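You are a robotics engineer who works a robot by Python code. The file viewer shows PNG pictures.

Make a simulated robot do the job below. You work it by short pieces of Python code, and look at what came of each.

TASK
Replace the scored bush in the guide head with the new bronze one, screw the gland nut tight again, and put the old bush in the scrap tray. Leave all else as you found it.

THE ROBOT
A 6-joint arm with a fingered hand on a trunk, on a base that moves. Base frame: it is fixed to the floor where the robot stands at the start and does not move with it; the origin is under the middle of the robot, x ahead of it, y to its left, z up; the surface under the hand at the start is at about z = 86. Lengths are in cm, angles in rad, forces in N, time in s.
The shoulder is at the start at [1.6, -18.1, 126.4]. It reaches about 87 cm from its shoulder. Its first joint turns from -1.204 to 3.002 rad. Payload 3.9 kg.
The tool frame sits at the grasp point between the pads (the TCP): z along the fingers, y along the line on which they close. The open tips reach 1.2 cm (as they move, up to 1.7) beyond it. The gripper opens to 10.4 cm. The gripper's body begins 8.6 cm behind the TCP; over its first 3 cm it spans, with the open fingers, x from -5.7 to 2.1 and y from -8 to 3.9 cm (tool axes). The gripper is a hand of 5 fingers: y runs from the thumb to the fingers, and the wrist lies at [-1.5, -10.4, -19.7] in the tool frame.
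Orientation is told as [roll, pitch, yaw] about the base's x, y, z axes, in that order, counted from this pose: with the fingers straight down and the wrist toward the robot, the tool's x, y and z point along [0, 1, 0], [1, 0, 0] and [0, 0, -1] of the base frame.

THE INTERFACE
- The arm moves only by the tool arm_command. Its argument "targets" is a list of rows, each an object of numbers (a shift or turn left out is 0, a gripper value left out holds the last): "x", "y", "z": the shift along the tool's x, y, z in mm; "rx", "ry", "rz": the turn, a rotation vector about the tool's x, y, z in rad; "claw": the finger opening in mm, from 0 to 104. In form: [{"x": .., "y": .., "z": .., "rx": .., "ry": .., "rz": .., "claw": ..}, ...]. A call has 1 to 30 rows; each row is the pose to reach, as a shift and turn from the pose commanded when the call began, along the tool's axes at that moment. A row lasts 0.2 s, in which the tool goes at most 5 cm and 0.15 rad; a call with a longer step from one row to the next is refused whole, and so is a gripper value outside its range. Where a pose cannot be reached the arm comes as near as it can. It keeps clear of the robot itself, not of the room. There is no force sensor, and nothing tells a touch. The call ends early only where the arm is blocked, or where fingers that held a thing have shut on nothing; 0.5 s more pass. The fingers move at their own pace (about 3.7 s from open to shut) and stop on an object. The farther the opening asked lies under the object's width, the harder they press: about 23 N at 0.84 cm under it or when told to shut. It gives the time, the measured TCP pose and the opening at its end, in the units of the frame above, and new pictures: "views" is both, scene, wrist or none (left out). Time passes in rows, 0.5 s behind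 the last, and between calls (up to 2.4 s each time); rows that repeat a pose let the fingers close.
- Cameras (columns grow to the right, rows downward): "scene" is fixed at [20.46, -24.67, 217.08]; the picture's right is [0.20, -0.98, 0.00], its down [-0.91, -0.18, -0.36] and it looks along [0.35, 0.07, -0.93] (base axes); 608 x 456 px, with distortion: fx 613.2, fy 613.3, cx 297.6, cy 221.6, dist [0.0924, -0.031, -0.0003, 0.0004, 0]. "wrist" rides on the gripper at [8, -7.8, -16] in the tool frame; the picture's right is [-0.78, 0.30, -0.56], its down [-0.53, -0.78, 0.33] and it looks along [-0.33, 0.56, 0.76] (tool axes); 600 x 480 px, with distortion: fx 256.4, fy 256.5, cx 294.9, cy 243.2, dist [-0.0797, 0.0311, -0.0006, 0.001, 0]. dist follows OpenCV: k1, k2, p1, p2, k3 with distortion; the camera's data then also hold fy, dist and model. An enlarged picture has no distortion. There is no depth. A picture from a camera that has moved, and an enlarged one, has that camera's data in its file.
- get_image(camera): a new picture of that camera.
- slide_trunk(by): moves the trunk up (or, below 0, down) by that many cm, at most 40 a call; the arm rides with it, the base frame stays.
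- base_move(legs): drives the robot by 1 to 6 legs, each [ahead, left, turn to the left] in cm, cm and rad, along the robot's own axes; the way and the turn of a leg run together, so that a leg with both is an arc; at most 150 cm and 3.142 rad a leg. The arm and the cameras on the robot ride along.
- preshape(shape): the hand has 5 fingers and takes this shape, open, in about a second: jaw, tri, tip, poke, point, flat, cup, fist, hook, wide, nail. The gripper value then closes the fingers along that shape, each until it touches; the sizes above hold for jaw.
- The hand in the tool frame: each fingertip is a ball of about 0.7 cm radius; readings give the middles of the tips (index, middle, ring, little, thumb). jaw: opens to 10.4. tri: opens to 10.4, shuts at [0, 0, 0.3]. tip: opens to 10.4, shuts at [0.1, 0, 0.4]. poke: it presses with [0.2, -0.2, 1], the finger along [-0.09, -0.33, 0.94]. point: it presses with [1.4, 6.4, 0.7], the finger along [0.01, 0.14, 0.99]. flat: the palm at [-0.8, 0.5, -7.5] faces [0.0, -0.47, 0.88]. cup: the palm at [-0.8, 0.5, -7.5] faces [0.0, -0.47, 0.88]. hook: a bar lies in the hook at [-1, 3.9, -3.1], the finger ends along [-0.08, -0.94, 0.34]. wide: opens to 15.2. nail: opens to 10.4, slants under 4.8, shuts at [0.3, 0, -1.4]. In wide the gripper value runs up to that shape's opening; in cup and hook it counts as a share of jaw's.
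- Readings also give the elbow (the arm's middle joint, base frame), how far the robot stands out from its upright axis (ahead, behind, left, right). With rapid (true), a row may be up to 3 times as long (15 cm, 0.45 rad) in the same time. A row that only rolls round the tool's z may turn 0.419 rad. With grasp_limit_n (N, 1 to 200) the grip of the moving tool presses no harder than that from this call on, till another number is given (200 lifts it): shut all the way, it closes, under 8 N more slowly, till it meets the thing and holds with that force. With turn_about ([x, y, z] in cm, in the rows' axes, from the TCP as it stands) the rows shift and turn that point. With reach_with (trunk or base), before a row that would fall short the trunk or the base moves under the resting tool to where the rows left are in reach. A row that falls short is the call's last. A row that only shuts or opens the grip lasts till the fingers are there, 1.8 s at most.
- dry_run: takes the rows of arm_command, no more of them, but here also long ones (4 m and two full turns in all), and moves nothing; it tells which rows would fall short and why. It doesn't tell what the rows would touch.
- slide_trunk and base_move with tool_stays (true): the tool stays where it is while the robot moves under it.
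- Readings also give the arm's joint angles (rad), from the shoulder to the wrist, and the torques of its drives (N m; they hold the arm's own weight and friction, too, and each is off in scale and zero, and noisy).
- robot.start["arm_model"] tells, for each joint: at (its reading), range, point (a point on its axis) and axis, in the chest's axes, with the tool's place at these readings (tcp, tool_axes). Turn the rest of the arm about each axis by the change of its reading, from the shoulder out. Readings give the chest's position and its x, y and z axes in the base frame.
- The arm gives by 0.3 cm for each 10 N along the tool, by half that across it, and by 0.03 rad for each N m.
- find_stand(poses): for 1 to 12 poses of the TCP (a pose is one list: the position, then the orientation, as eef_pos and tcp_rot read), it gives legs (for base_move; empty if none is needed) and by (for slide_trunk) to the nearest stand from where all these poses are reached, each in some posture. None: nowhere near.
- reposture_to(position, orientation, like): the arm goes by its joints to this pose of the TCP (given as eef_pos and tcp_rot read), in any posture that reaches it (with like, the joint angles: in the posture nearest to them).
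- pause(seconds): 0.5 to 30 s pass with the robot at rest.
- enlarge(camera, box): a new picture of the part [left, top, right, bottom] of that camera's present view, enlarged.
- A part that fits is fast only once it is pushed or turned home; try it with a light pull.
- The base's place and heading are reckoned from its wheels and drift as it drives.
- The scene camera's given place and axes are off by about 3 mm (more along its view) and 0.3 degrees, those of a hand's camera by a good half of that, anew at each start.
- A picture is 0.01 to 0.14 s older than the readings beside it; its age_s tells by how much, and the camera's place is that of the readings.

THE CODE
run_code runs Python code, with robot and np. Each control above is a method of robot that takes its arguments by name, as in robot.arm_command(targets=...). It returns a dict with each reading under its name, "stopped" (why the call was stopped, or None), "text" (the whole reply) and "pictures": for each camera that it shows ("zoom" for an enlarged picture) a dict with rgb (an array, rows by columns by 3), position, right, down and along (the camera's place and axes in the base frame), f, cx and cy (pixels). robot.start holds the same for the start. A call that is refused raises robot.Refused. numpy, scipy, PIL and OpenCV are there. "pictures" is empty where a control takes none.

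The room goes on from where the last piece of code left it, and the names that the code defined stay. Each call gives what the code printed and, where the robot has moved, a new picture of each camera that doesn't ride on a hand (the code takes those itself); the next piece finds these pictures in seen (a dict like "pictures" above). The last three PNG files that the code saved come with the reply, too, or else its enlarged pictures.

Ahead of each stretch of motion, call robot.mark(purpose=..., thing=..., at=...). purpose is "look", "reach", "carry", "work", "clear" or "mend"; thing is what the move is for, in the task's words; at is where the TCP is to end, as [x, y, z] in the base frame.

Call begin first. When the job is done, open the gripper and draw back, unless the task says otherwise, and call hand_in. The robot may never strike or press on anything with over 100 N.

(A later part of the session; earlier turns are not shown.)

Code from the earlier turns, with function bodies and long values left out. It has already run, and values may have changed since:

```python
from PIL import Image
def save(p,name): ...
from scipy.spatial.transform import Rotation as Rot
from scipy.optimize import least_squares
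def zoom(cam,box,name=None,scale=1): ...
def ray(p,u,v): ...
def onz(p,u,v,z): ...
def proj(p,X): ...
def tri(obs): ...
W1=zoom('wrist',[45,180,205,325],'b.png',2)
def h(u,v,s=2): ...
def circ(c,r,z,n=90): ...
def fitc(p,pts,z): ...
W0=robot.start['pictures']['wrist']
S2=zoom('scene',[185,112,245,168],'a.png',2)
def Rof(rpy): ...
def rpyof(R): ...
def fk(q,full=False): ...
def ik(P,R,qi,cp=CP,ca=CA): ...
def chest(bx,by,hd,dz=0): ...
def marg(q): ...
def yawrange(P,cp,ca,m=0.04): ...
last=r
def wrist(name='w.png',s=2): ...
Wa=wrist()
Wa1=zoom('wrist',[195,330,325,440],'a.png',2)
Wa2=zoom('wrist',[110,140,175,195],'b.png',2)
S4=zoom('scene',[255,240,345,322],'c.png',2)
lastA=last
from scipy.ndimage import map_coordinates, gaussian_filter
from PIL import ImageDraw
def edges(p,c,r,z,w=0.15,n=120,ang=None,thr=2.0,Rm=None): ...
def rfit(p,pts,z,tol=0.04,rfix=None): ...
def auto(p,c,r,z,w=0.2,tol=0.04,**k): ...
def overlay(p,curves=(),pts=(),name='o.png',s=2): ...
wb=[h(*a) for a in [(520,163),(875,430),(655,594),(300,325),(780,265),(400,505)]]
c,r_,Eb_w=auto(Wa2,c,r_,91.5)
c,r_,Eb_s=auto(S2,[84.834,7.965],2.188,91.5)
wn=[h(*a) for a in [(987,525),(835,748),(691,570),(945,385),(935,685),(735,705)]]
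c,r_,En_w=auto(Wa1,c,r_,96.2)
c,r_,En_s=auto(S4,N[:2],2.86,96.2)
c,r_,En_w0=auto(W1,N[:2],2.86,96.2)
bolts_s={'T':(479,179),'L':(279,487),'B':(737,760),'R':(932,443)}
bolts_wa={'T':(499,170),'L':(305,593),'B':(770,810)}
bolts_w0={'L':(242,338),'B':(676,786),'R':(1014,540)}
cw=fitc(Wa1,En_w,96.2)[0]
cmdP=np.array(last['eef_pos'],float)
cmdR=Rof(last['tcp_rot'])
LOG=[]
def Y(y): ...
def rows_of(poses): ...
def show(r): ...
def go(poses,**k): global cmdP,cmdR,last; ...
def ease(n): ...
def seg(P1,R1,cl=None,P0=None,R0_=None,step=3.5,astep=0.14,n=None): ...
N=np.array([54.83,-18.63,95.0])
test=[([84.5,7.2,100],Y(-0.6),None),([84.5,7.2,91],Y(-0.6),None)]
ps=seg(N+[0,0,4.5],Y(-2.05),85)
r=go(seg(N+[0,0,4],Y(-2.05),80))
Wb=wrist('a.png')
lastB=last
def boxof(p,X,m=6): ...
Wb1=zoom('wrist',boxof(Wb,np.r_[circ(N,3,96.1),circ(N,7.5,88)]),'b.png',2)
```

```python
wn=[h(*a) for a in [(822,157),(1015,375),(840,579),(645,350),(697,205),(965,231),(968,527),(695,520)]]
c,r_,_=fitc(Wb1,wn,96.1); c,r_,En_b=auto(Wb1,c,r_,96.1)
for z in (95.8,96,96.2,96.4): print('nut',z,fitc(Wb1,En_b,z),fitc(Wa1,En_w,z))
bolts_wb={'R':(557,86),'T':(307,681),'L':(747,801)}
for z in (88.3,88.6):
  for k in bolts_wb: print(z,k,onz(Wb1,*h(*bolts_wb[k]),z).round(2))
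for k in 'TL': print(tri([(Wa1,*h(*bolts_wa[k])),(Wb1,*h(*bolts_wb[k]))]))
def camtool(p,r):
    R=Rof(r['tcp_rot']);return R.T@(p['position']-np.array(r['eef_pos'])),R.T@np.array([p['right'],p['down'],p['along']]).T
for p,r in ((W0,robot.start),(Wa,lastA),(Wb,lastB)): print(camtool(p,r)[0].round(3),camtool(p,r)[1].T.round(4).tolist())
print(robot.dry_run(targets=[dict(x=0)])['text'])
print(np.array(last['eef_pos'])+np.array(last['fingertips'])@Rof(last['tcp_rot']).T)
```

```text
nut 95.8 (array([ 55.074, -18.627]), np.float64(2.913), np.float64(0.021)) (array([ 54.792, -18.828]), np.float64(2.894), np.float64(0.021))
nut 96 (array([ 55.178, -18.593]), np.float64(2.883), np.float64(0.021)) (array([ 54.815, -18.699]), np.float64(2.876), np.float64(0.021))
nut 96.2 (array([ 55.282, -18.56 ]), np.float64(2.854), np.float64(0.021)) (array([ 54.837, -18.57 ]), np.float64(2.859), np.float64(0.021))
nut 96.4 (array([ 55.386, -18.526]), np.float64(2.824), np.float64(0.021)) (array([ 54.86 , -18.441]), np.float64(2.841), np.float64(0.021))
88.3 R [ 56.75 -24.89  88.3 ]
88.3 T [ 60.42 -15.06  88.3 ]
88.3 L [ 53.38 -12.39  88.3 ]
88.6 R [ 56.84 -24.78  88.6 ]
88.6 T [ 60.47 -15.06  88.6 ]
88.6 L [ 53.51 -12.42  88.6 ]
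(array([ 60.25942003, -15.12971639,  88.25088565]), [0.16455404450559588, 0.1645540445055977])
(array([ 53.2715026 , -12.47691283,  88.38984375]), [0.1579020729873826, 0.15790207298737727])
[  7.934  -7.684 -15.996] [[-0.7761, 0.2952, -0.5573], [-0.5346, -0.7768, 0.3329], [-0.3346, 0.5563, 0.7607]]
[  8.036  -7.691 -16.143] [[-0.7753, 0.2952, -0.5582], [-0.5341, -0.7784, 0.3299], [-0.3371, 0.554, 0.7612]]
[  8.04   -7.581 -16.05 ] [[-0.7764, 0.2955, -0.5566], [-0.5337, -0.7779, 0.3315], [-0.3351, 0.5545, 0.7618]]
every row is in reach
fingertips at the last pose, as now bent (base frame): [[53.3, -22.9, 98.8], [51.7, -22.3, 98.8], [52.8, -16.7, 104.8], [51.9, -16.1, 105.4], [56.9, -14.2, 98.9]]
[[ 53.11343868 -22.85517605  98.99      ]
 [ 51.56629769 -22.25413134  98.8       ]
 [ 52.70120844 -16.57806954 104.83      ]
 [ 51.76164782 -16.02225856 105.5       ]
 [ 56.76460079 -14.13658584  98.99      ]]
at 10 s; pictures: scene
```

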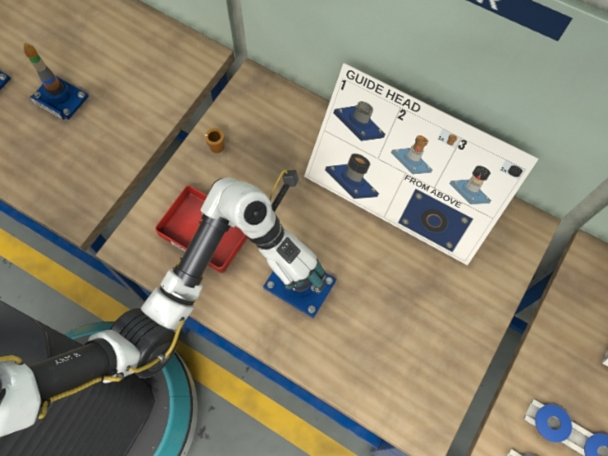

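```python
import re,ast
def drytips(row):
    t=robot.dry_run(targets=[row])['text'];m=re.search(r'\(base frame\): (\[\[.*?\]\])',t);return np.array(ast.literal_eval(m.group(1)))
def sync(n=14,apply=True):
    global cmdP,cmdR
    rng=np.random.default_rng(1);A=[];Bq=[];tips=np.array(last['fingertips'])
    for i in range(n):
        d=rng.uniform(-1,1,3)*np.array([12,12,4]) if i%2==0 else -d
        try: T=drytips(dict(x=d[0]*10,y=d[1]*10,z=d[2]*10))
        except Exception as e: continue
        A.append(tips+d);Bq.append(T)
    A=np.concatenate(A);Bq=np.concatenate(Bq)
    R,_=Rot.align_vectors(Bq-Bq.mean(0),A-A.mean(0));R=R.as_matrix();P=Bq.mean(0)-R@A.mean(0)
    print('sync',P.round(3),rpyof(R).round(4),'res',np.std(A@R.T+P-Bq).round(3),len(A),'was',cmdP.round(3),rpyof(cmdR).round(4))
    if apply: cmdP,cmdR=P,R
sync(apply=False)
def sph(p,C,r=0.7,n=50):
    d=C-p['position'];d/=np.linalg.norm(d);a=np.cross(d,[0,0,1.]);a/=np.linalg.norm(a);b=np.cross(d,a);t=np.linspace(0,2*np.pi,n)[:,None]
    return C+r*(a*np.cos(t)+b*np.sin(t))
CT=np.array([8,-7.8,-16.]);CR=np.mean([camtool(p,r)[1] for p,r in ((W0,robot.start),(Wa,lastA),(Wb,lastB))],0);CR=Rot.from_matrix(CR).as_matrix()
def intool(p,ct=None,cr=None):
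    ct=CT if ct is None else ct;cr=CR if cr is None else cr
    q=dict(p);q['position']=ct.copy();q['right'],q['down'],q['along']=cr.T;return q
tips=np.array(last['fingertips'])
Wb2=zoom('wrist',[275,215,340,270]);overlay(intool(Wb2),[sph(intool(Wb2),t) for t in tips],name='a.png')
Wb3=zoom('wrist',[240,330,305,385]);overlay(intool(Wb3),[sph(intool(Wb3),t) for t in tips],name='b.png')
print(Wb['position'],Wb1['position'],Wb2['position'])
```

```text
sync [ 54.771 -18.463  99.238] [ 3.2000e-03  3.0000e-04 -2.0518e+00] res 0.05 70 was [ 54.83 -18.63  99.  ] [ 0.    0.   -2.05]
[ 65.24 -15.35 115.32] [ 65.24 -15.35 115.32] [ 65.24 -15.35 115.32]
at 10 s; pictures: scene, a.png, b.png
```

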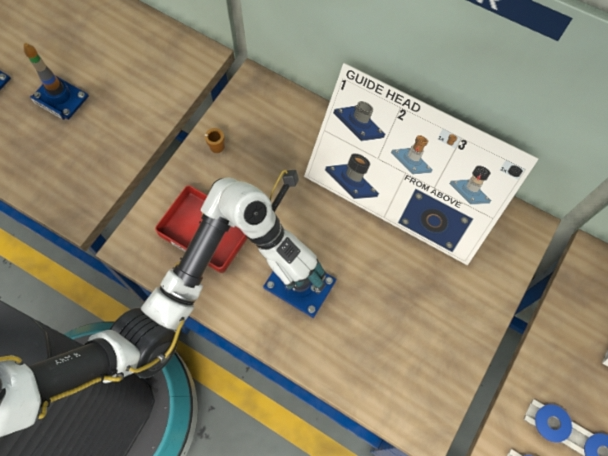

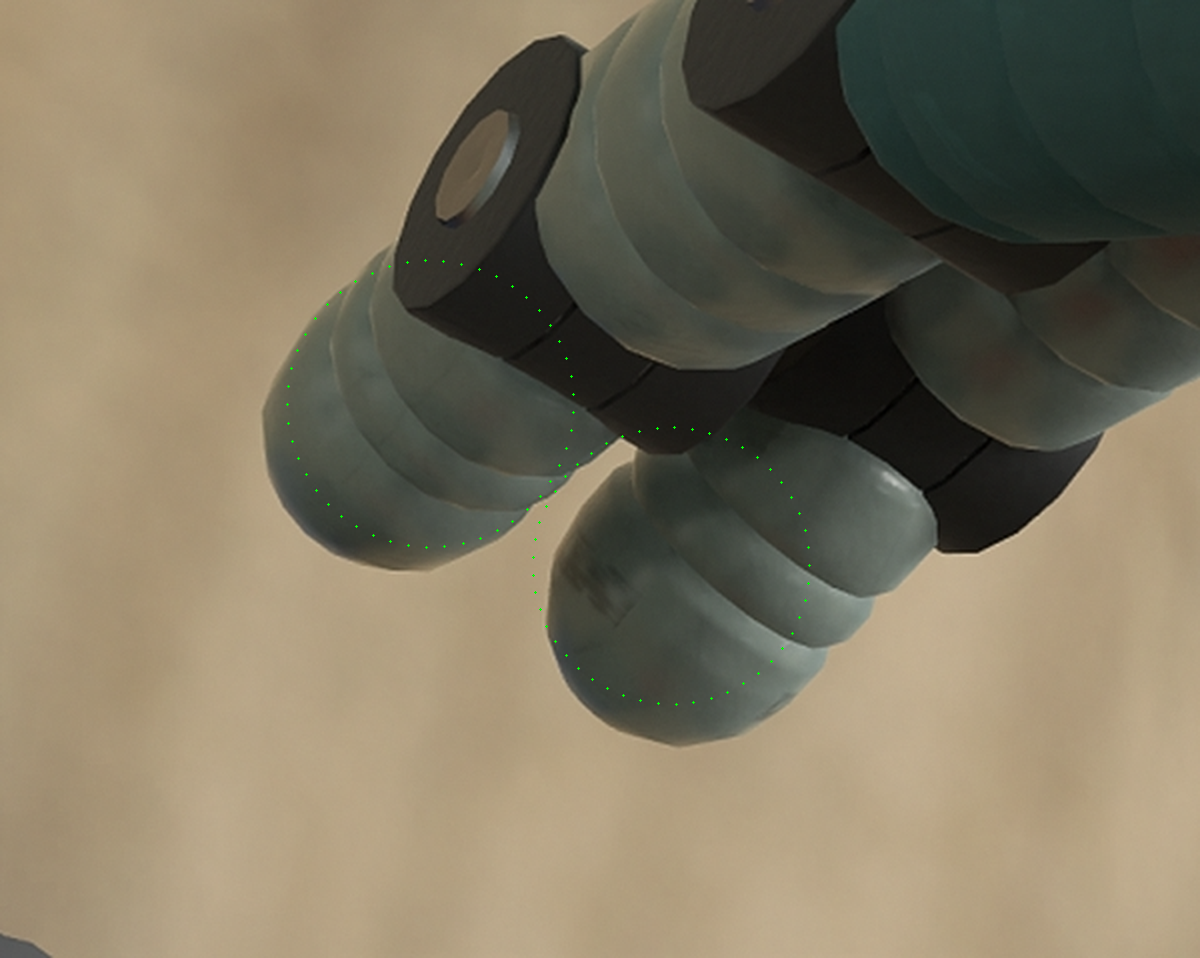

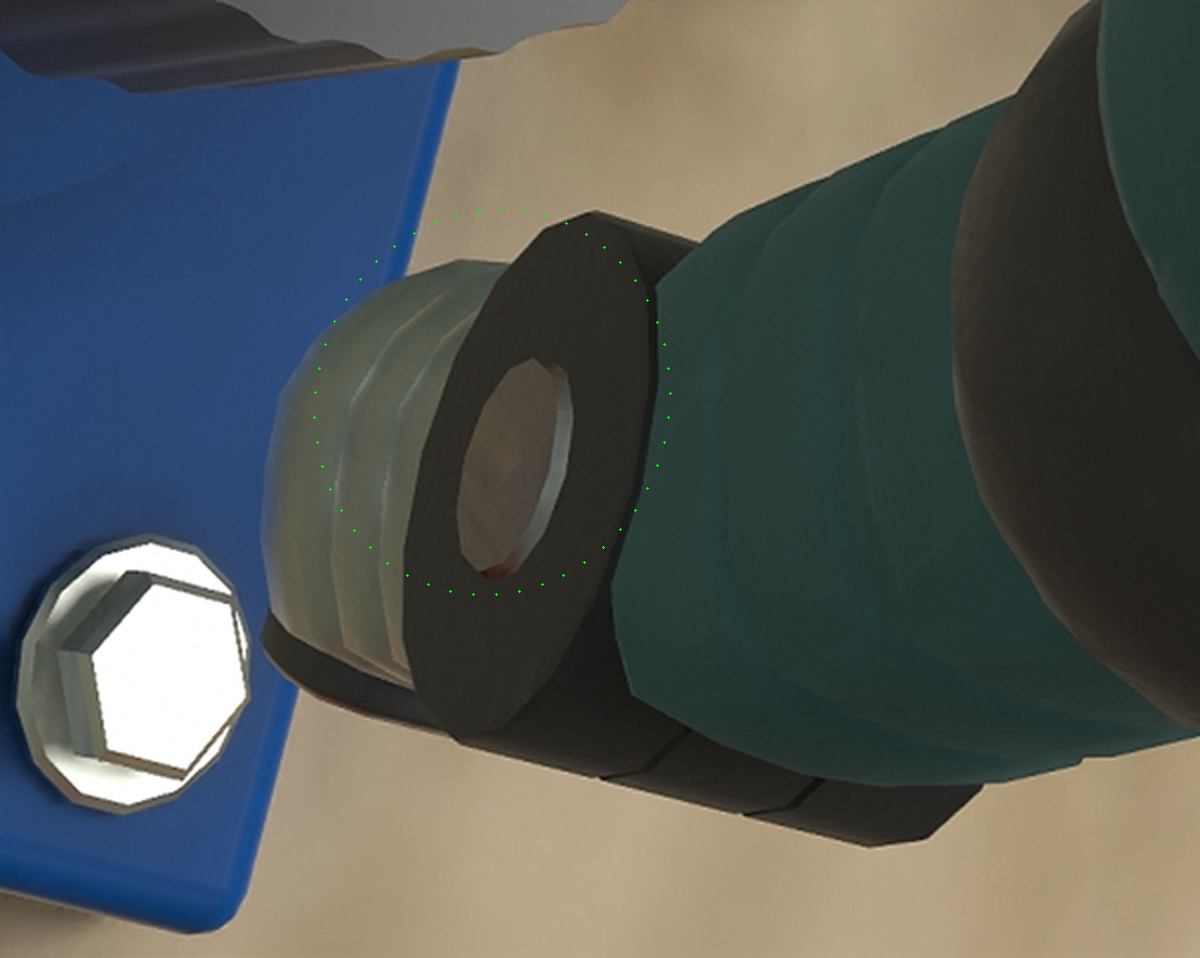

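```python
sync()
CT=np.array([8.04,-7.64,-16.08])
N=np.array([55.24,-18.69,95.0])
r=go(seg(N,Y(-2.1),70,n=3))
def nutview(ztop_guess,name='a.png',cguess=(0,0),rad=2.865,half=4.2,w=0.35):
    # circle in a tool-aligned frame with z up (x_t, -y_t, -z_t)
    W=wrist(None);F=np.diag([1.,-1,-1])
    Wt=intool(W,F@CT,F@CR)
    Z=zoom('wrist',boxof(Wt,np.r_[circ((0,0),half,ztop_guess),circ((0,0),half,ztop_guess-5)]))
    Zt=intool(Z,F@CT,F@CR)
    c,r_,E=auto(Zt,cguess,rad,ztop_guess,w=w)
    zc=-CT[2];z=zc-(zc-ztop_guess)*rad/r_
    c,r2,sd=fitc(Zt,E,z)
    Ct=F@np.r_[c,z]
    print('in tool',Ct.round(3),'sd',sd,len(E),'| by cmd',(cmdP+cmdR@Ct).round(3),'| by eef',(np.array(last['eef_pos'])+Rof(last['tcp_rot'])@Ct).round(3),'| camtool',camtool(W,last)[0].round(2))
    if name: overlay(Zt,[sph(Zt,F@np.array(t)) for t in last['fingertips']],[E],name)
    return W,Z,Ct
Wc,Wc1,Ct=nutview(1.1)
```

```text
sync [ 54.771 -18.463  99.238] [ 3.2000e-03  3.0000e-04 -2.0518e+00] res 0.05 70 was [ 54.83 -18.63  99.  ] [ 0.    0.   -2.05]
t 10.7 pos [55.32, -18.73, 94.97] rot [-0.001, -0.002, -2.099] w 6.93 stopped None
  cmd [ 55.24 -18.69  95.  ] [ 0.   0.  -2.1] q [0.546, 0.236, 0.0, 1.271, -0.466, -1.866, 1.545] tau [18.97, 2.82, -0.74, 7.44, -1.0, 0.24, -0.14] chest [19.48, 38.15, 132.46]
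  tips [[0.83, 4.2, 0.38], [-0.93, 4.12, 0.31], [-2.5, -0.7, -5.46], [-3.61, -0.77, -6.23], [-0.02, -4.37, 0.35]]
in tool [-0.096 -0.017 -1.044] sd 0.021 80 | by cmd [ 55.166 -18.627  96.044] | by eef [ 55.248 -18.666  96.014] | camtool [  8.11  -7.72 -15.96]
at 11 s; pictures: scene, a.png
```

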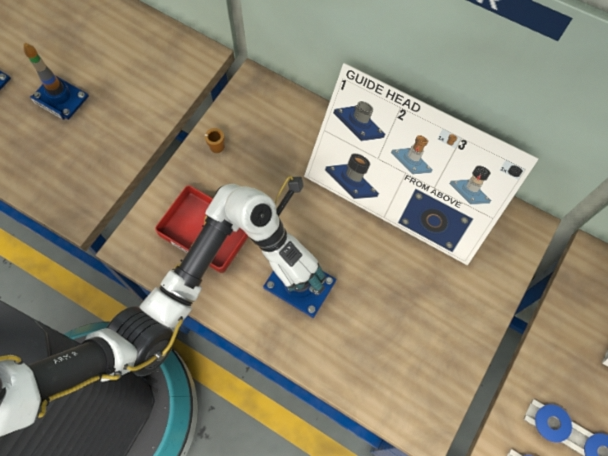

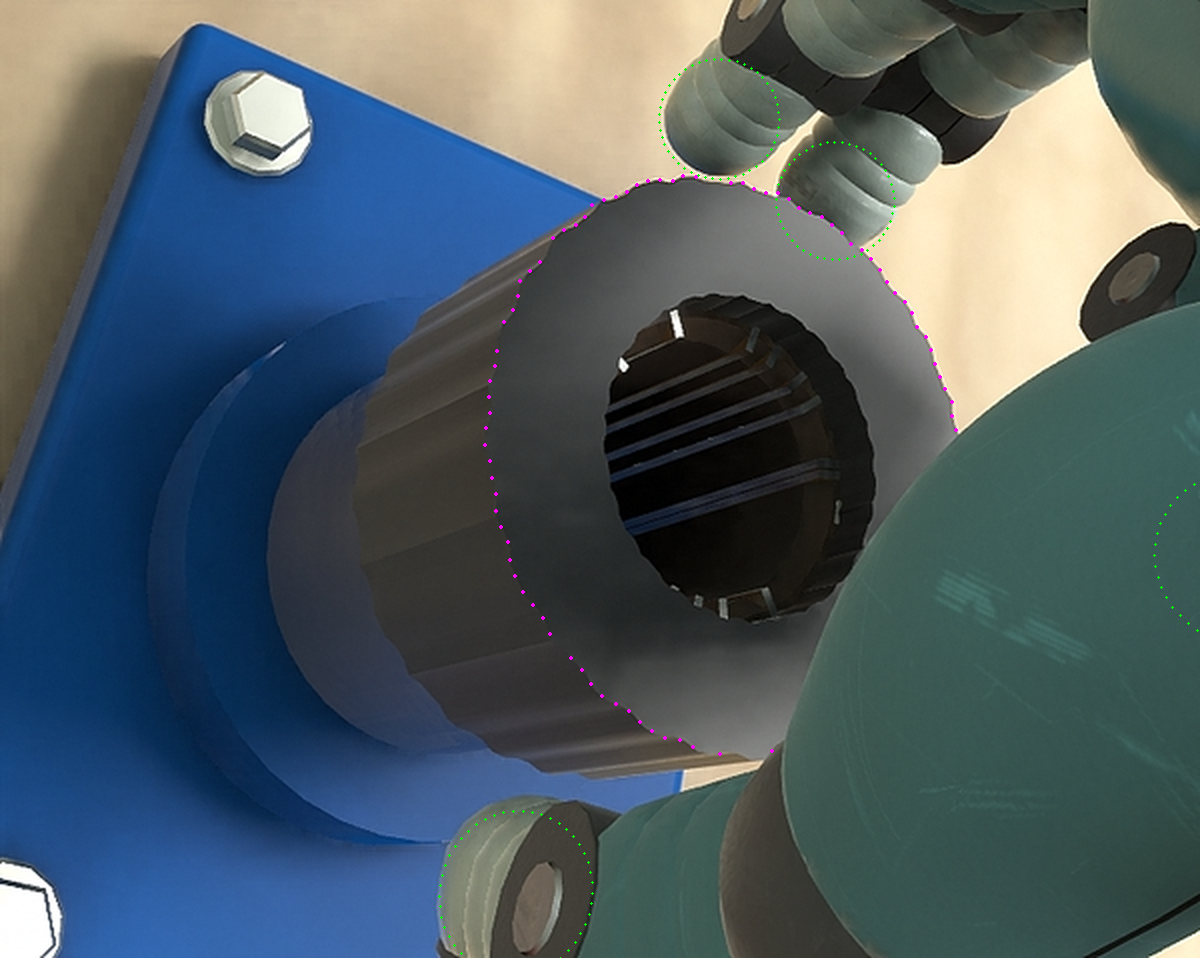

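```python
N=np.array([55.17,-18.67,95.0])
r=go([(N,Y(-2.1),45)]*1)
Wd,Wd1,Ct=nutview(1.05)
```

```text
t 12.0 pos [55.3, -18.77, 94.89] rot [0.0, -0.002, -2.099] w 4.8 stopped None
  cmd [ 55.17 -18.67  95.  ] [ 0.   0.  -2.1] q [0.541, 0.237, 0.0, 1.279, -0.466, -1.868, 1.545] tau [17.2, 2.59, -1.07, 7.11, -0.88, -0.16, -0.24] chest [19.44, 38.01, 132.47]
  tips [[0.87, 3.15, 0.34], [-0.9, 3.29, 0.4], [-2.52, -0.75, -6.18], [-3.58, -0.83, -6.69], [0.07, -3.29, 0.38]]
in tool [-0.022 -0.095 -1.07 ] sd 0.02 77 | by cmd [ 55.199 -18.577  96.07 ] | by eef [ 55.33  -18.675  95.96 ] | camtool [  7.95  -7.84 -16.1 ]
at 12 s; pictures: scene, a.png
```

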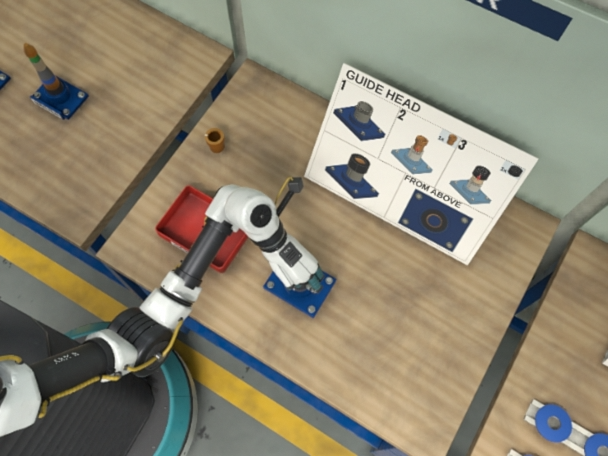

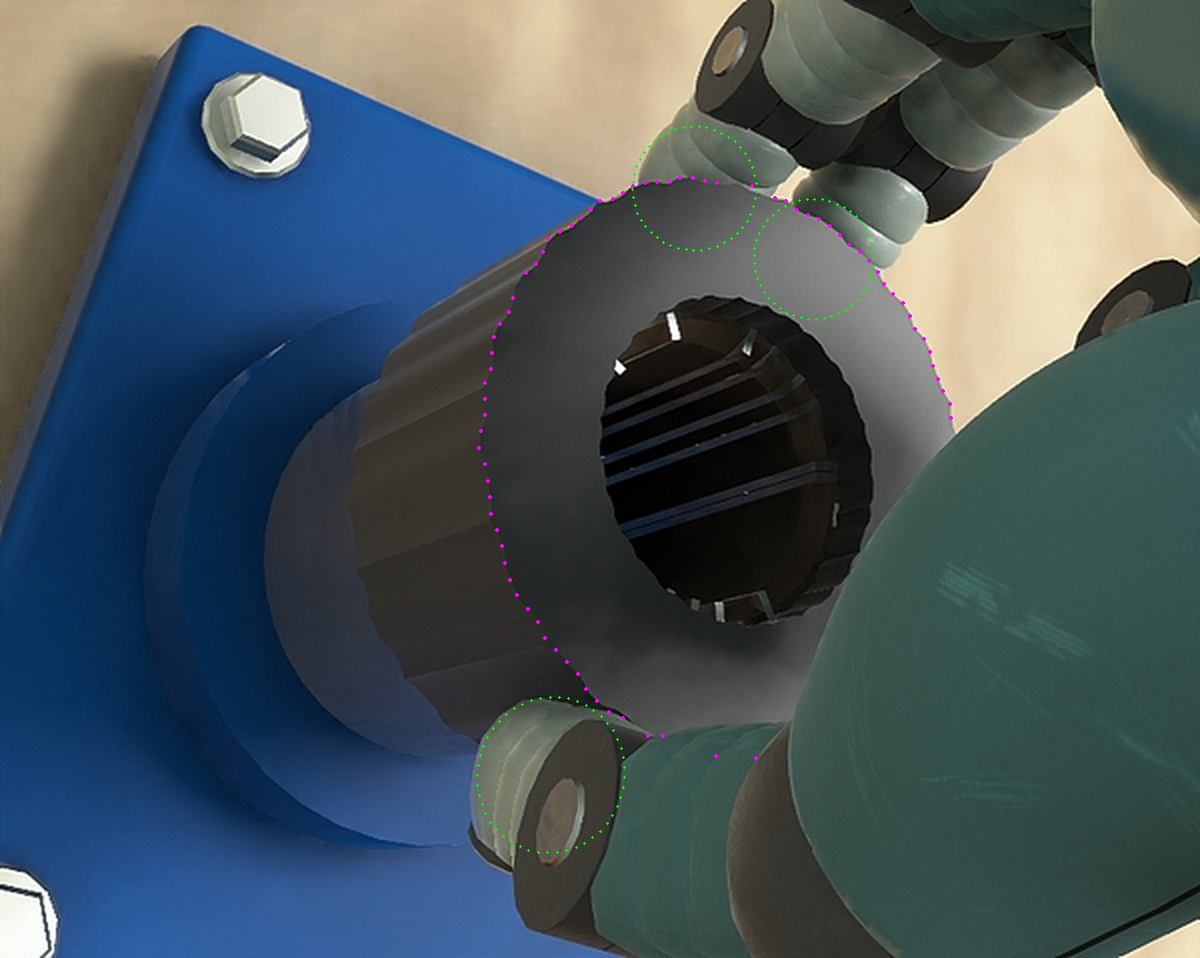

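```python
def turn(P1,y1,cl=None,astep=0.14,P0=None,y0=None,first=None):
    P0=cmdP if P0 is None else np.array(P0,float);y0=rpyof(cmdR)[2] if y0 is None else y0
    n=int(np.ceil(abs(y1-y0)/astep));n+=(n>=4)
    return [(P0+(np.array(P1)-P0)*s,Y(y0+(y1-y0)*s),cl) for s in ease(n)]
robot.mark(purpose='work',thing='gland nut',at=(N+[0,0,0.15]).tolist())
r=go(turn(N+[-0.03,0,0.07],-0.55))
We,We1,Ct=nutview(1.05)
```

```text
t 15.2 pos [55.12, -18.73, 95.13] rot [-0.004, 0.001, -0.547] w 4.93 stopped None
  cmd [ 55.14 -18.67  95.07] [ 0.    0.   -0.55] q [0.127, 0.674, 0.0, 1.78, 0.454, -1.255, 0.391] tau [12.03, 9.06, -0.72, 6.34, -1.16, 0.6, -0.27] chest [19.38, 38.13, 132.39]
  tips [[0.95, 3.2, 0.34], [-0.9, 3.29, 0.4], [-2.5, -0.54, -6.39], [-3.79, -0.44, -6.93], [-0.06, -3.44, 0.28]]
in tool [ 0.056 -0.108 -1.002] sd 0.022 83 | by cmd [ 55.077 -18.566  96.072] | by eef [ 55.06  -18.623  96.132] | camtool [  8.09  -7.86 -15.96]
at 15 s; pictures: scene, a.png
```

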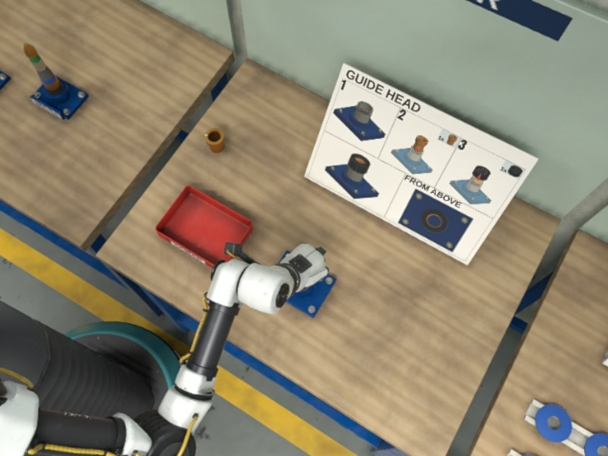

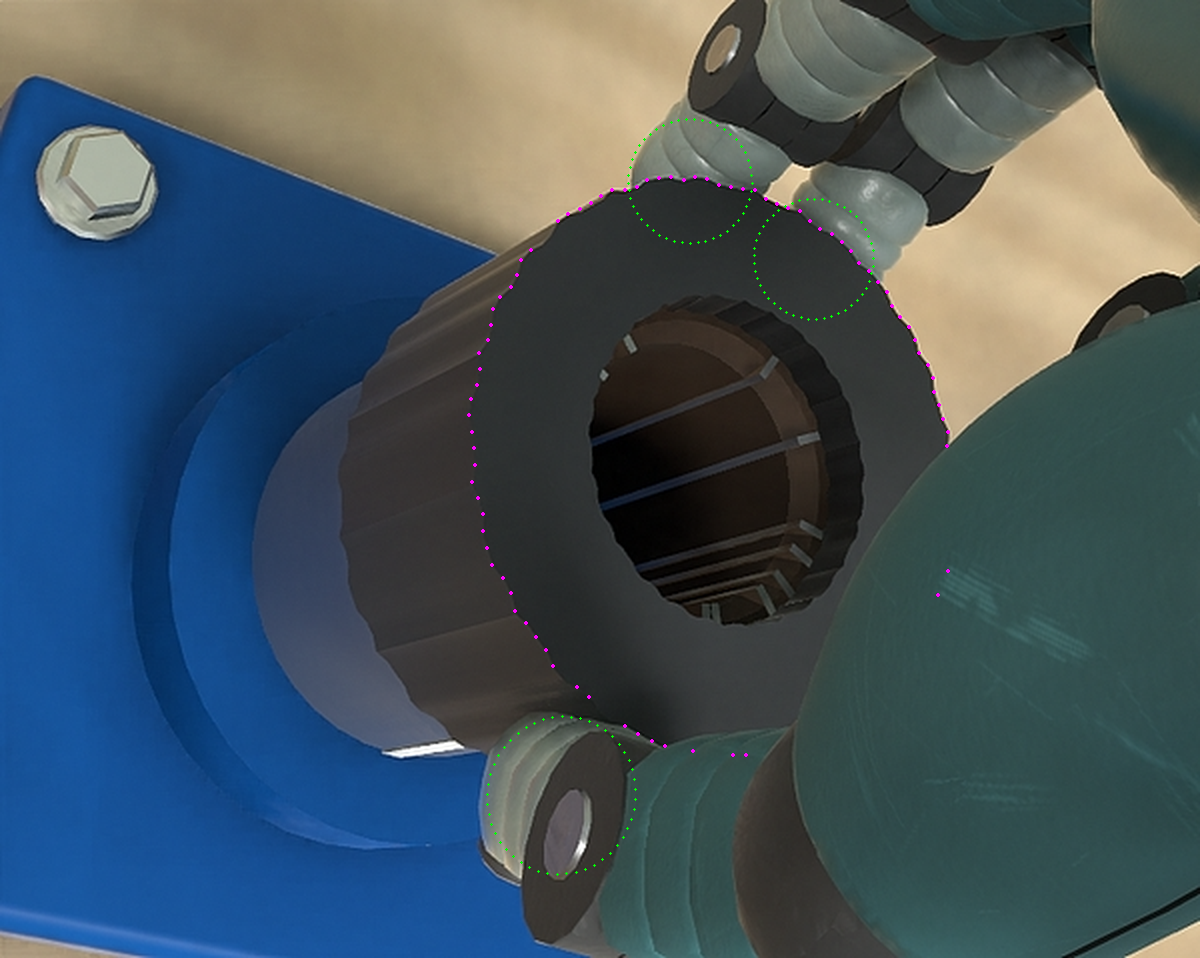

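```python
F=np.diag([1.,-1,-1])
def knurl(p,c,z,ang,rad=2.865,nk=None):
    img=gaussian_filter(p['rgb'].astype(float),(0.7,0.7,0));out=[]
    for t in np.radians(np.concatenate([np.arange(a,b,0.5) for a,b in ang])):
        rs=np.linspace(rad-0.1,rad+0.1,81)
        uv=proj(p,np.c_[c[0]+rs*np.cos(t),c[1]+rs*np.sin(t),z+0*rs])
        v=np.stack([map_coordinates(img[...,k],[uv[:,1],uv[:,0]],order=1) for k in range(3)],-1)
        g=np.linalg.norm(np.gradient(gaussian_filter(v,(5,0),mode='nearest'),axis=0),axis=1)
        out.append((t,rs[g.argmax()]))
    o=np.array(out);m=abs(o[:,1]-rad)<0.06;o=o[m];d=o[:,1]-o[:,1].mean()
    sp={k:(d*np.exp(1j*k*o[:,0])).mean()*2 for k in range(12,50)}
    k=nk or max(sp,key=lambda k:abs(sp[k]))
    return k,round(abs(sp[k]),4),round(np.degrees(np.angle(sp[k]))/k,2),o
def ana(Z,name=None,zg=1.05):
    Zt=intool(Z,F@CT,F@CR)
    c,r_,E=auto(Zt,(0,0),2.865,zg,w=0.3);zc=-CT[2];z=zc-(zc-zg)*2.865/r_;c,_,_=fitc(Zt,E,z)
    kn=knurl(Zt,c,z,[(-180,50)])
    cb,rb,Eb=auto(Zt,c,RB,z-DZB,w=0.25,ang=[(-30,90)],thr=1.0,tol=0.02)
    s=least_squares(lambda x:[np.linalg.norm(onz(Zt,u,v,z-x[0])[:2]-c)-RB for u,v in Eb],[DZB])
    print('knurl',kn[:3],'boss free fit',cb.round(3),round(rb,3),len(Eb),'nut c',c,'height over boss',s.x.round(3))
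    if name: overlay(Zt,[circ(c,RB,z-s.x[0])],[E,Eb],name)
    return kn
print(knurl(S4,fitc(S4,En_s,96.1)[0],96.1,[(0,360)])[:3],knurl(W1,fitc(W1,En_w0,96.1)[0],96.1,[(0,360)])[:3],knurl(Wb1,fitc(Wb1,En_b,96.1)[0],96.1,[(0,360)])[:3])
Zt=intool(We1,F@CT,F@CR)
bs=[h(*a) for a in [(170,575),(185,475),(230,395),(190,690),(250,785),(330,833),(400,846)]]
for z in (-5.8,-6,-6.2,-6.4): print(z,fitc(Zt,bs,z))
```

```text
(30, np.float64(0.0187), np.float64(-1.17)) (30, np.float64(0.0175), np.float64(-1.31)) (30, np.float64(0.0181), np.float64(-2.11))
-5.8 (array([0.088, 0.304]), np.float64(3.299), np.float64(0.023))
-6 (array([0.015, 0.237]), np.float64(3.329), np.float64(0.023))
-6.2 (array([-0.057,  0.17 ]), np.float64(3.36), np.float64(0.024))
-6.4 (array([-0.13 ,  0.103]), np.float64(3.39), np.float64(0.024))
at 15 s; pictures: none, as the robot has not moved
```

```python
RB=3.355;DZB=7.2
ana(Wc1);ana(Wd1,'a.png');ana(We1,'b.png');
```

```text
knurl (30, np.float64(0.0144), np.float64(3.93)) boss free fit [-0.288 -0.124] 3.457 35 nut c [-0.096  0.021] height over boss [6.827]
knurl (30, np.float64(0.0175), np.float64(3.94)) boss free fit [-0.231 -0.054] 3.464 35 nut c [-0.027  0.086] height over boss [6.827]
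knurl (30, np.float64(0.0181), np.float64(-2.24)) boss free fit [-0.124 -0.027] 3.487 37 nut c [0.059 0.112] height over boss [6.95]
at 15 s; pictures: a.png, b.png
```

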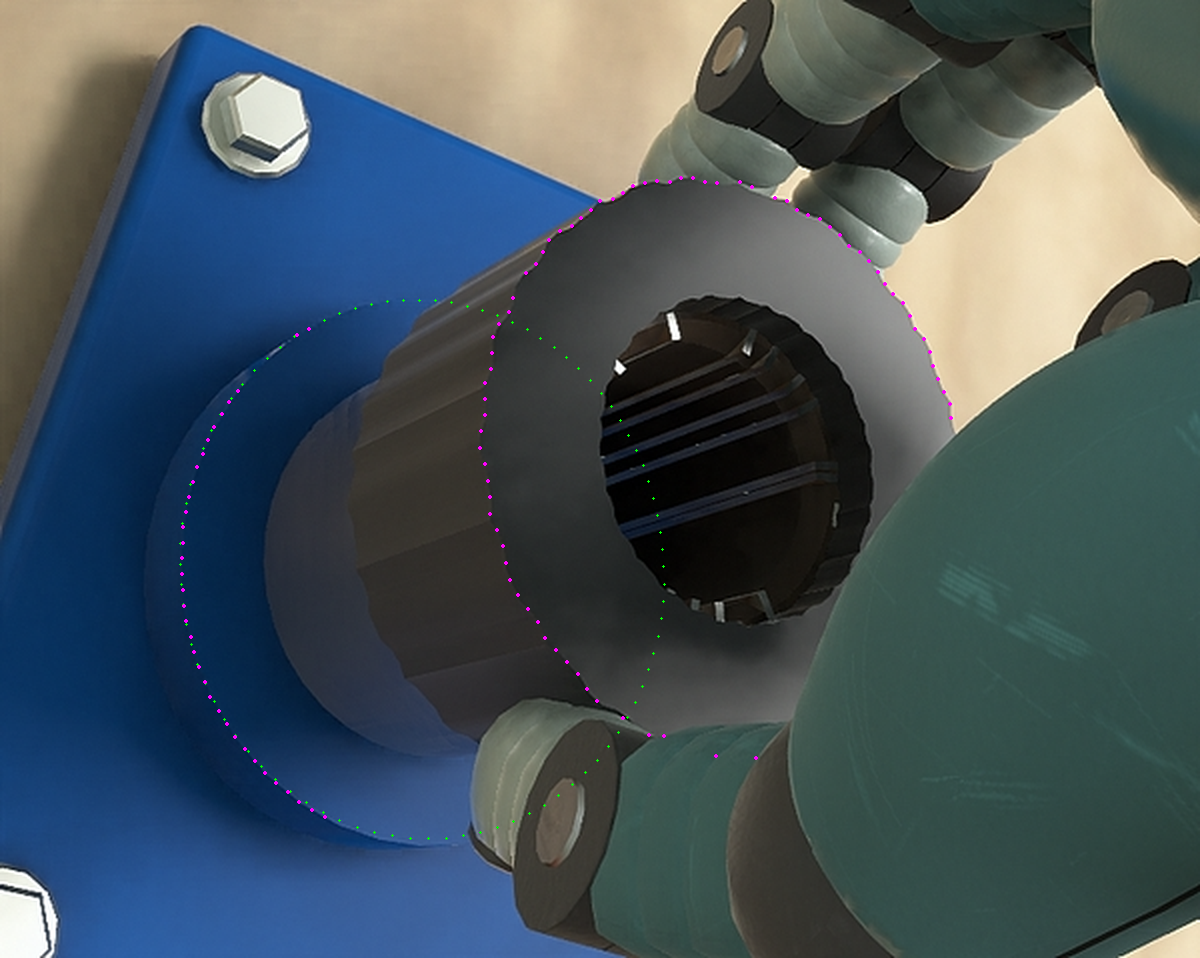

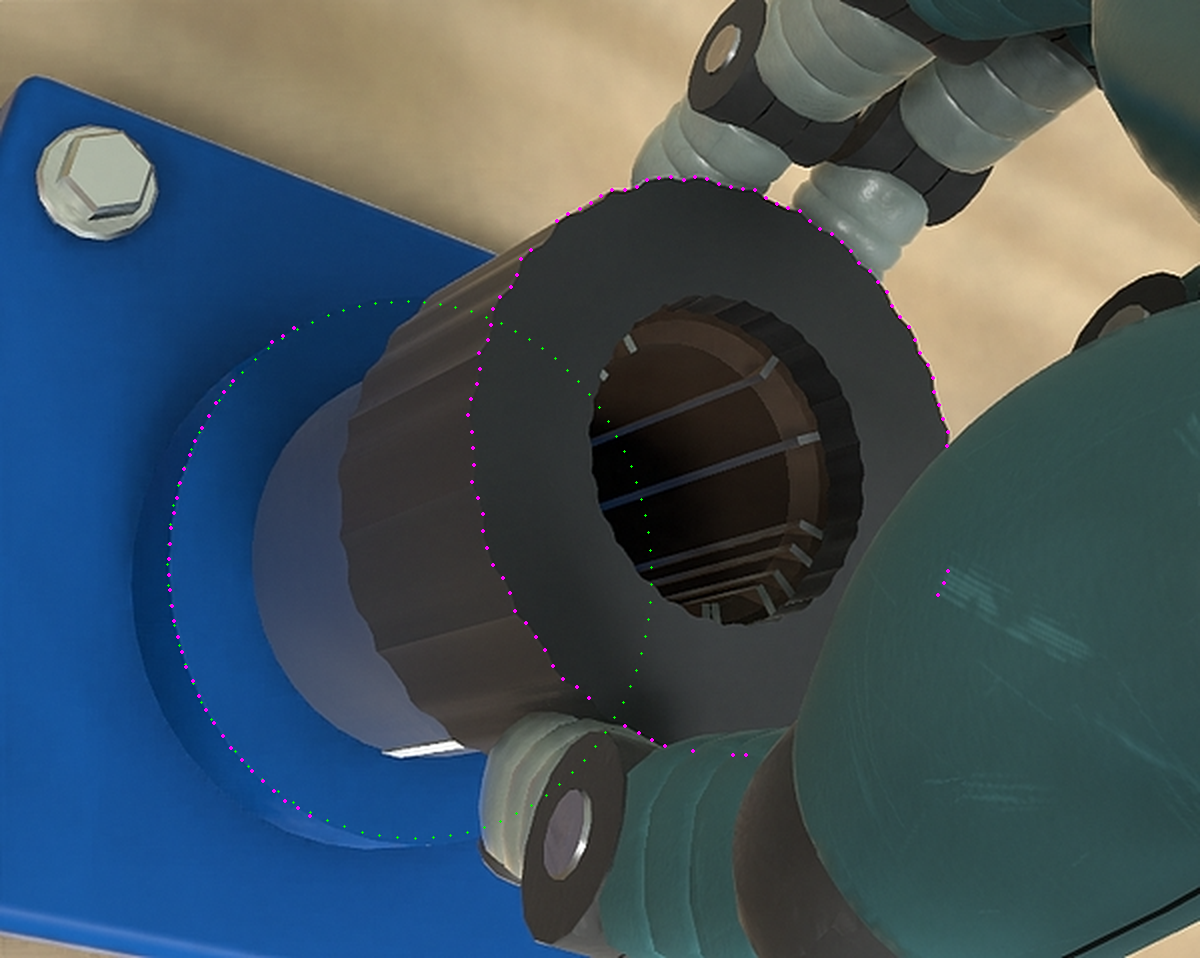

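```python
r=go(turn([55.12,-18.63,95.19],1.05))
Wf,Wf1,Ct=nutview(1.05,None);ana(Wf1,'a.png');
S5=zoom('scene',[255,240,345,322],'b.png',1.5)
```

```text
t 18.4 pos [55.1, -18.8, 95.08] rot [-0.001, -0.002, 1.052] w 4.94 stopped None
  cmd [ 55.12 -18.63  95.19] [0.   0.   1.05] q [0.667, 0.672, 0.0, 1.072, 1.192, -1.82, -1.492] tau [19.06, 6.69, -0.55, 8.28, 0.21, 0.42, -0.23] chest [19.43, 37.95, 132.48]
  tips [[0.81, 3.17, 0.47], [-0.9, 3.29, 0.4], [-2.5, -0.54, -6.39], [-3.79, -0.44, -6.93], [-0.06, -3.44, 0.28]]
in tool [ 0.072 -0.115 -0.97 ] sd 0.02 82 | by cmd [ 55.    -18.694  96.16 ] | by eef [ 54.979 -18.865  96.05 ] | camtool [  8.15  -7.69 -16.18]
knurl (30, np.float64(0.0176), np.float64(-3.73)) boss free fit [-0.093 -0.02 ] 3.466 33 nut c [0.058 0.088] height over boss [7.018]
at 18 s; pictures: scene, a.png, b.png
```

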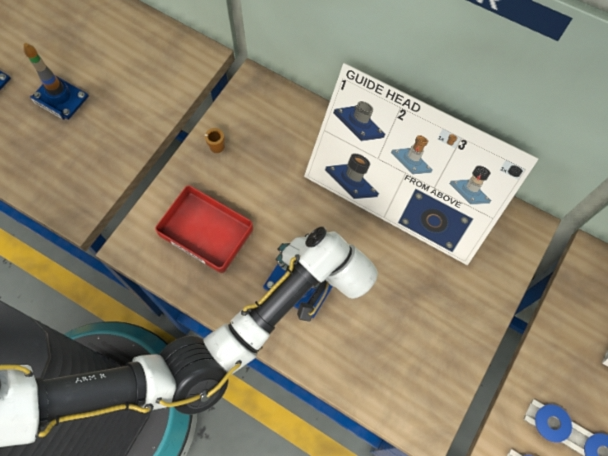

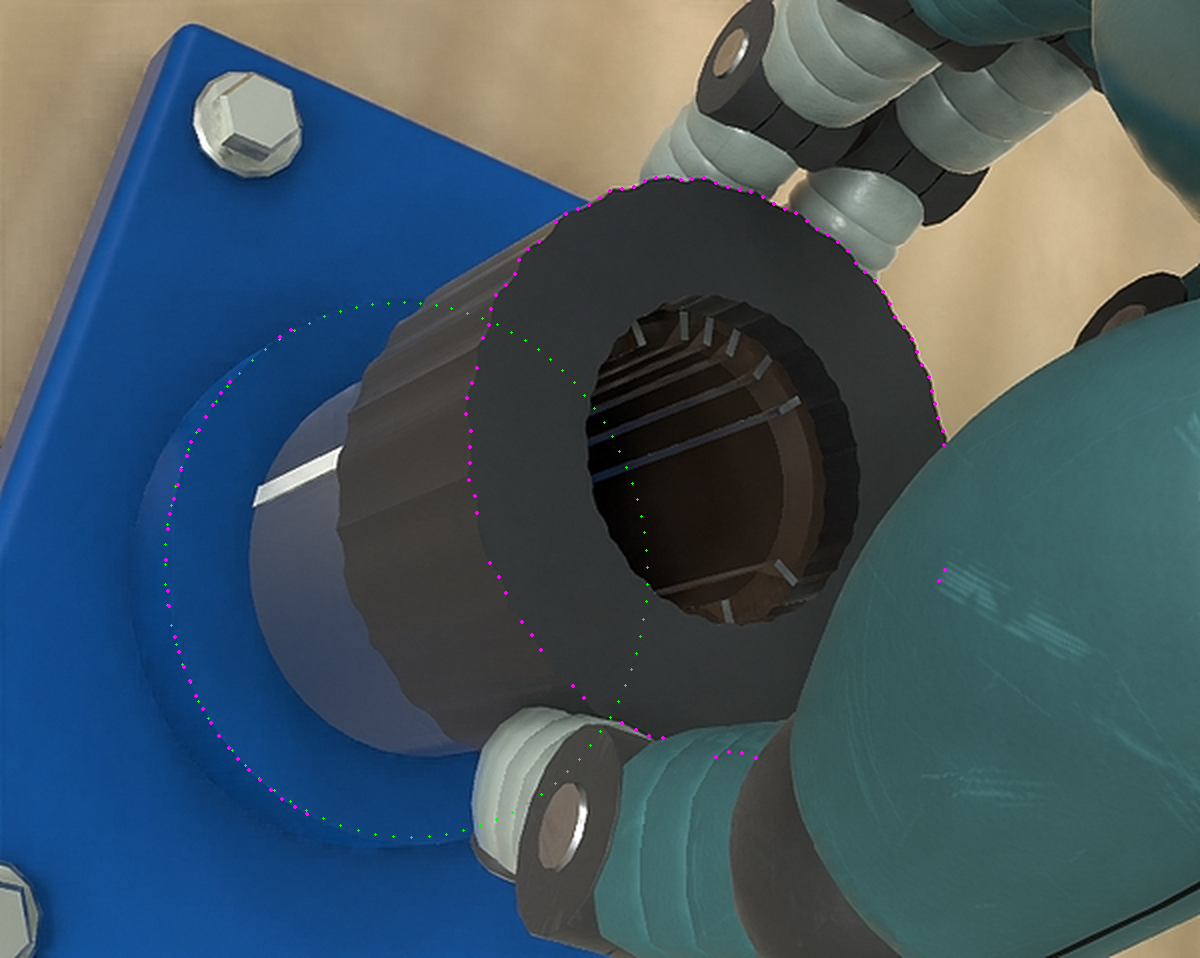

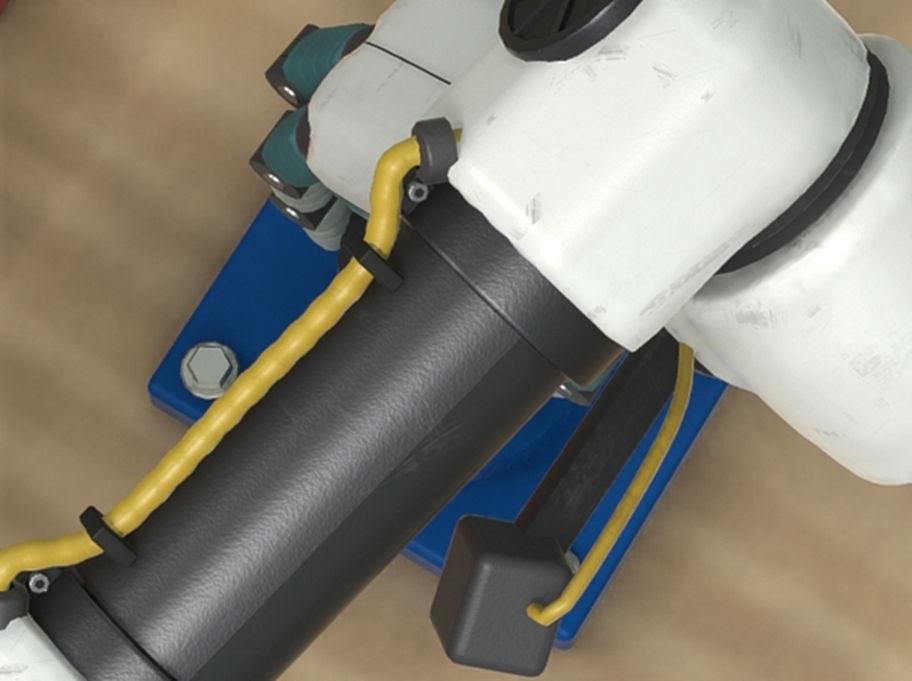

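```python
AXY=np.array([55.11,-18.65])
def at(z): return np.r_[AXY,z]
r=go([(cmdP,cmdR,74)])
r=go(turn(cmdP,-2.08,astep=0.27))
Wg,Wg1,Ct=nutview(1.05,None);ana(Wg1,'a.png');
r=go([(at(95.19),Y(-2.08),45)])
Wh,Wh1,Ct=nutview(1.05,None);ana(Wh1);
def unscrew(z0,y0,y1,pitch=0.4,extra=0.22):
    ps=turn(at(z0+pitch*(y1-y0)/2/np.pi),y1,P0=at(z0),y0=y0,astep=0.145)
    for i,k in enumerate(range(len(ps)-4,len(ps))): ps[k]=(ps[k][0]+[0,0,extra*(i+1)/4],ps[k][1],None)
    return ps
if last['gripper_width']<5.3:
    r=go(unscrew(95.19,-2.08,1.05))
    Wi,Wi1,Ct=nutview(1.0,None);ana(Wi1,'b.png');
```

```text
t 20.0 pos [55.15, -18.74, 95.21] rot [-0.001, 0.0, 1.052] w 7.77 stopped None
  cmd [ 55.12 -18.63  95.19] [0.   0.   1.05] q [0.672, 0.67, 0.0, 1.066, 1.189, -1.822, -1.496] tau [17.87, 6.8, -0.63, 6.84, 0.09, 0.17, -0.17] chest [19.45, 37.98, 132.48]
  tips [[0.86, 4.4, 0.37], [-0.93, 4.39, 0.41], [-2.49, -0.7, -5.57], [-3.66, -0.82, -6.13], [-0.02, -4.51, 0.3]]
t 23.0 pos [55.16, -18.69, 95.18] rot [0.004, -0.001, -2.082] w 7.77 stopped None
  cmd [ 55.12 -18.63  95.19] [ 0.    0.   -2.08] q [0.532, 0.241, 0.0, 1.3, -0.461, -1.868, 1.527] tau [18.15, 2.95, -0.43, 7.34, -1.0, 0.19, -0.17] chest [19.51, 38.08, 132.39]
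  tips [[0.86, 4.4, 0.37], [-0.93, 4.39, 0.41], [-2.46, -0.73, -5.42], [-3.66, -0.82, -6.13], [-0.02, -4.51, 0.3]]
in tool [ 0.111 -0.125 -1.033] sd 0.02 80 | by cmd [ 55.278 -18.575  96.223] | by eef [ 55.315 -18.632  96.213] | camtool [  7.95  -7.82 -16.07]
knurl (30, np.float64(0.0207), np.float64(-3.82)) boss free fit [-0.09  -0.043] 3.459 35 nut c [0.105 0.112] height over boss [6.794]
t 24.4 pos [55.03, -18.68, 95.12] rot [0.002, 0.001, -2.079] w 4.76 stopped None
  cmd [ 55.11 -18.65  95.19] [ 0.    0.   -2.08] q [0.529, 0.243, 0.0, 1.304, -0.461, -1.866, 1.524] tau [18.66, 3.09, -0.69, 7.37, -0.86, 0.15, -0.18] chest [19.47, 38.05, 132.39]
  tips [[0.94, 3.17, 0.39], [-0.85, 3.04, 0.36], [-2.6, -0.69, -5.98], [-3.61, -0.75, -6.63], [0.09, -3.36, 0.32]]
in tool [ 0.159 -0.162 -0.997] sd 0.02 78 | by cmd [ 55.328 -18.586  96.187] | by eef [ 55.246 -18.616  96.117] | camtool [  8.    -7.88 -16.13]
knurl (30, np.float64(0.0163), np.float64(-4.58)) boss free fit [-0.004  0.045] 3.443 35 nut c [0.164 0.17 ] height over boss [6.859]
t 29.4 pos [55.23, -18.73, 95.39] rot [0.005, -0.006, 1.056] w 4.92 stopped None
  cmd [ 55.11 -18.65  95.61] [0.   0.   1.05] q [0.674, 0.674, 0.0, 1.068, 1.199, -1.829, -1.491] tau [20.43, 8.82, -0.45, 7.93, -0.11, -0.16, -0.16] chest [19.47, 37.91, 132.5]
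  tips [[0.89, 3.16, 0.41], [-0.85, 3.04, 0.36], [-2.51, -0.47, -6.49], [-3.73, -0.48, -7.09], [0.09, -3.36, 0.32]]
in tool [ 0.128 -0.191 -0.872] sd 0.023 78 | by cmd [ 54.904 -18.752  96.482] | by eef [ 55.026 -18.84   96.262] | camtool [  8.02  -7.64 -16.05]
knurl (30, np.float64(0.0208), np.float64(-4.99)) boss free fit [-0.011  0.149] 3.444 36 nut c [0.161 0.254] height over boss [6.888]
at 29 s; pictures: scene, a.png, b.png
```

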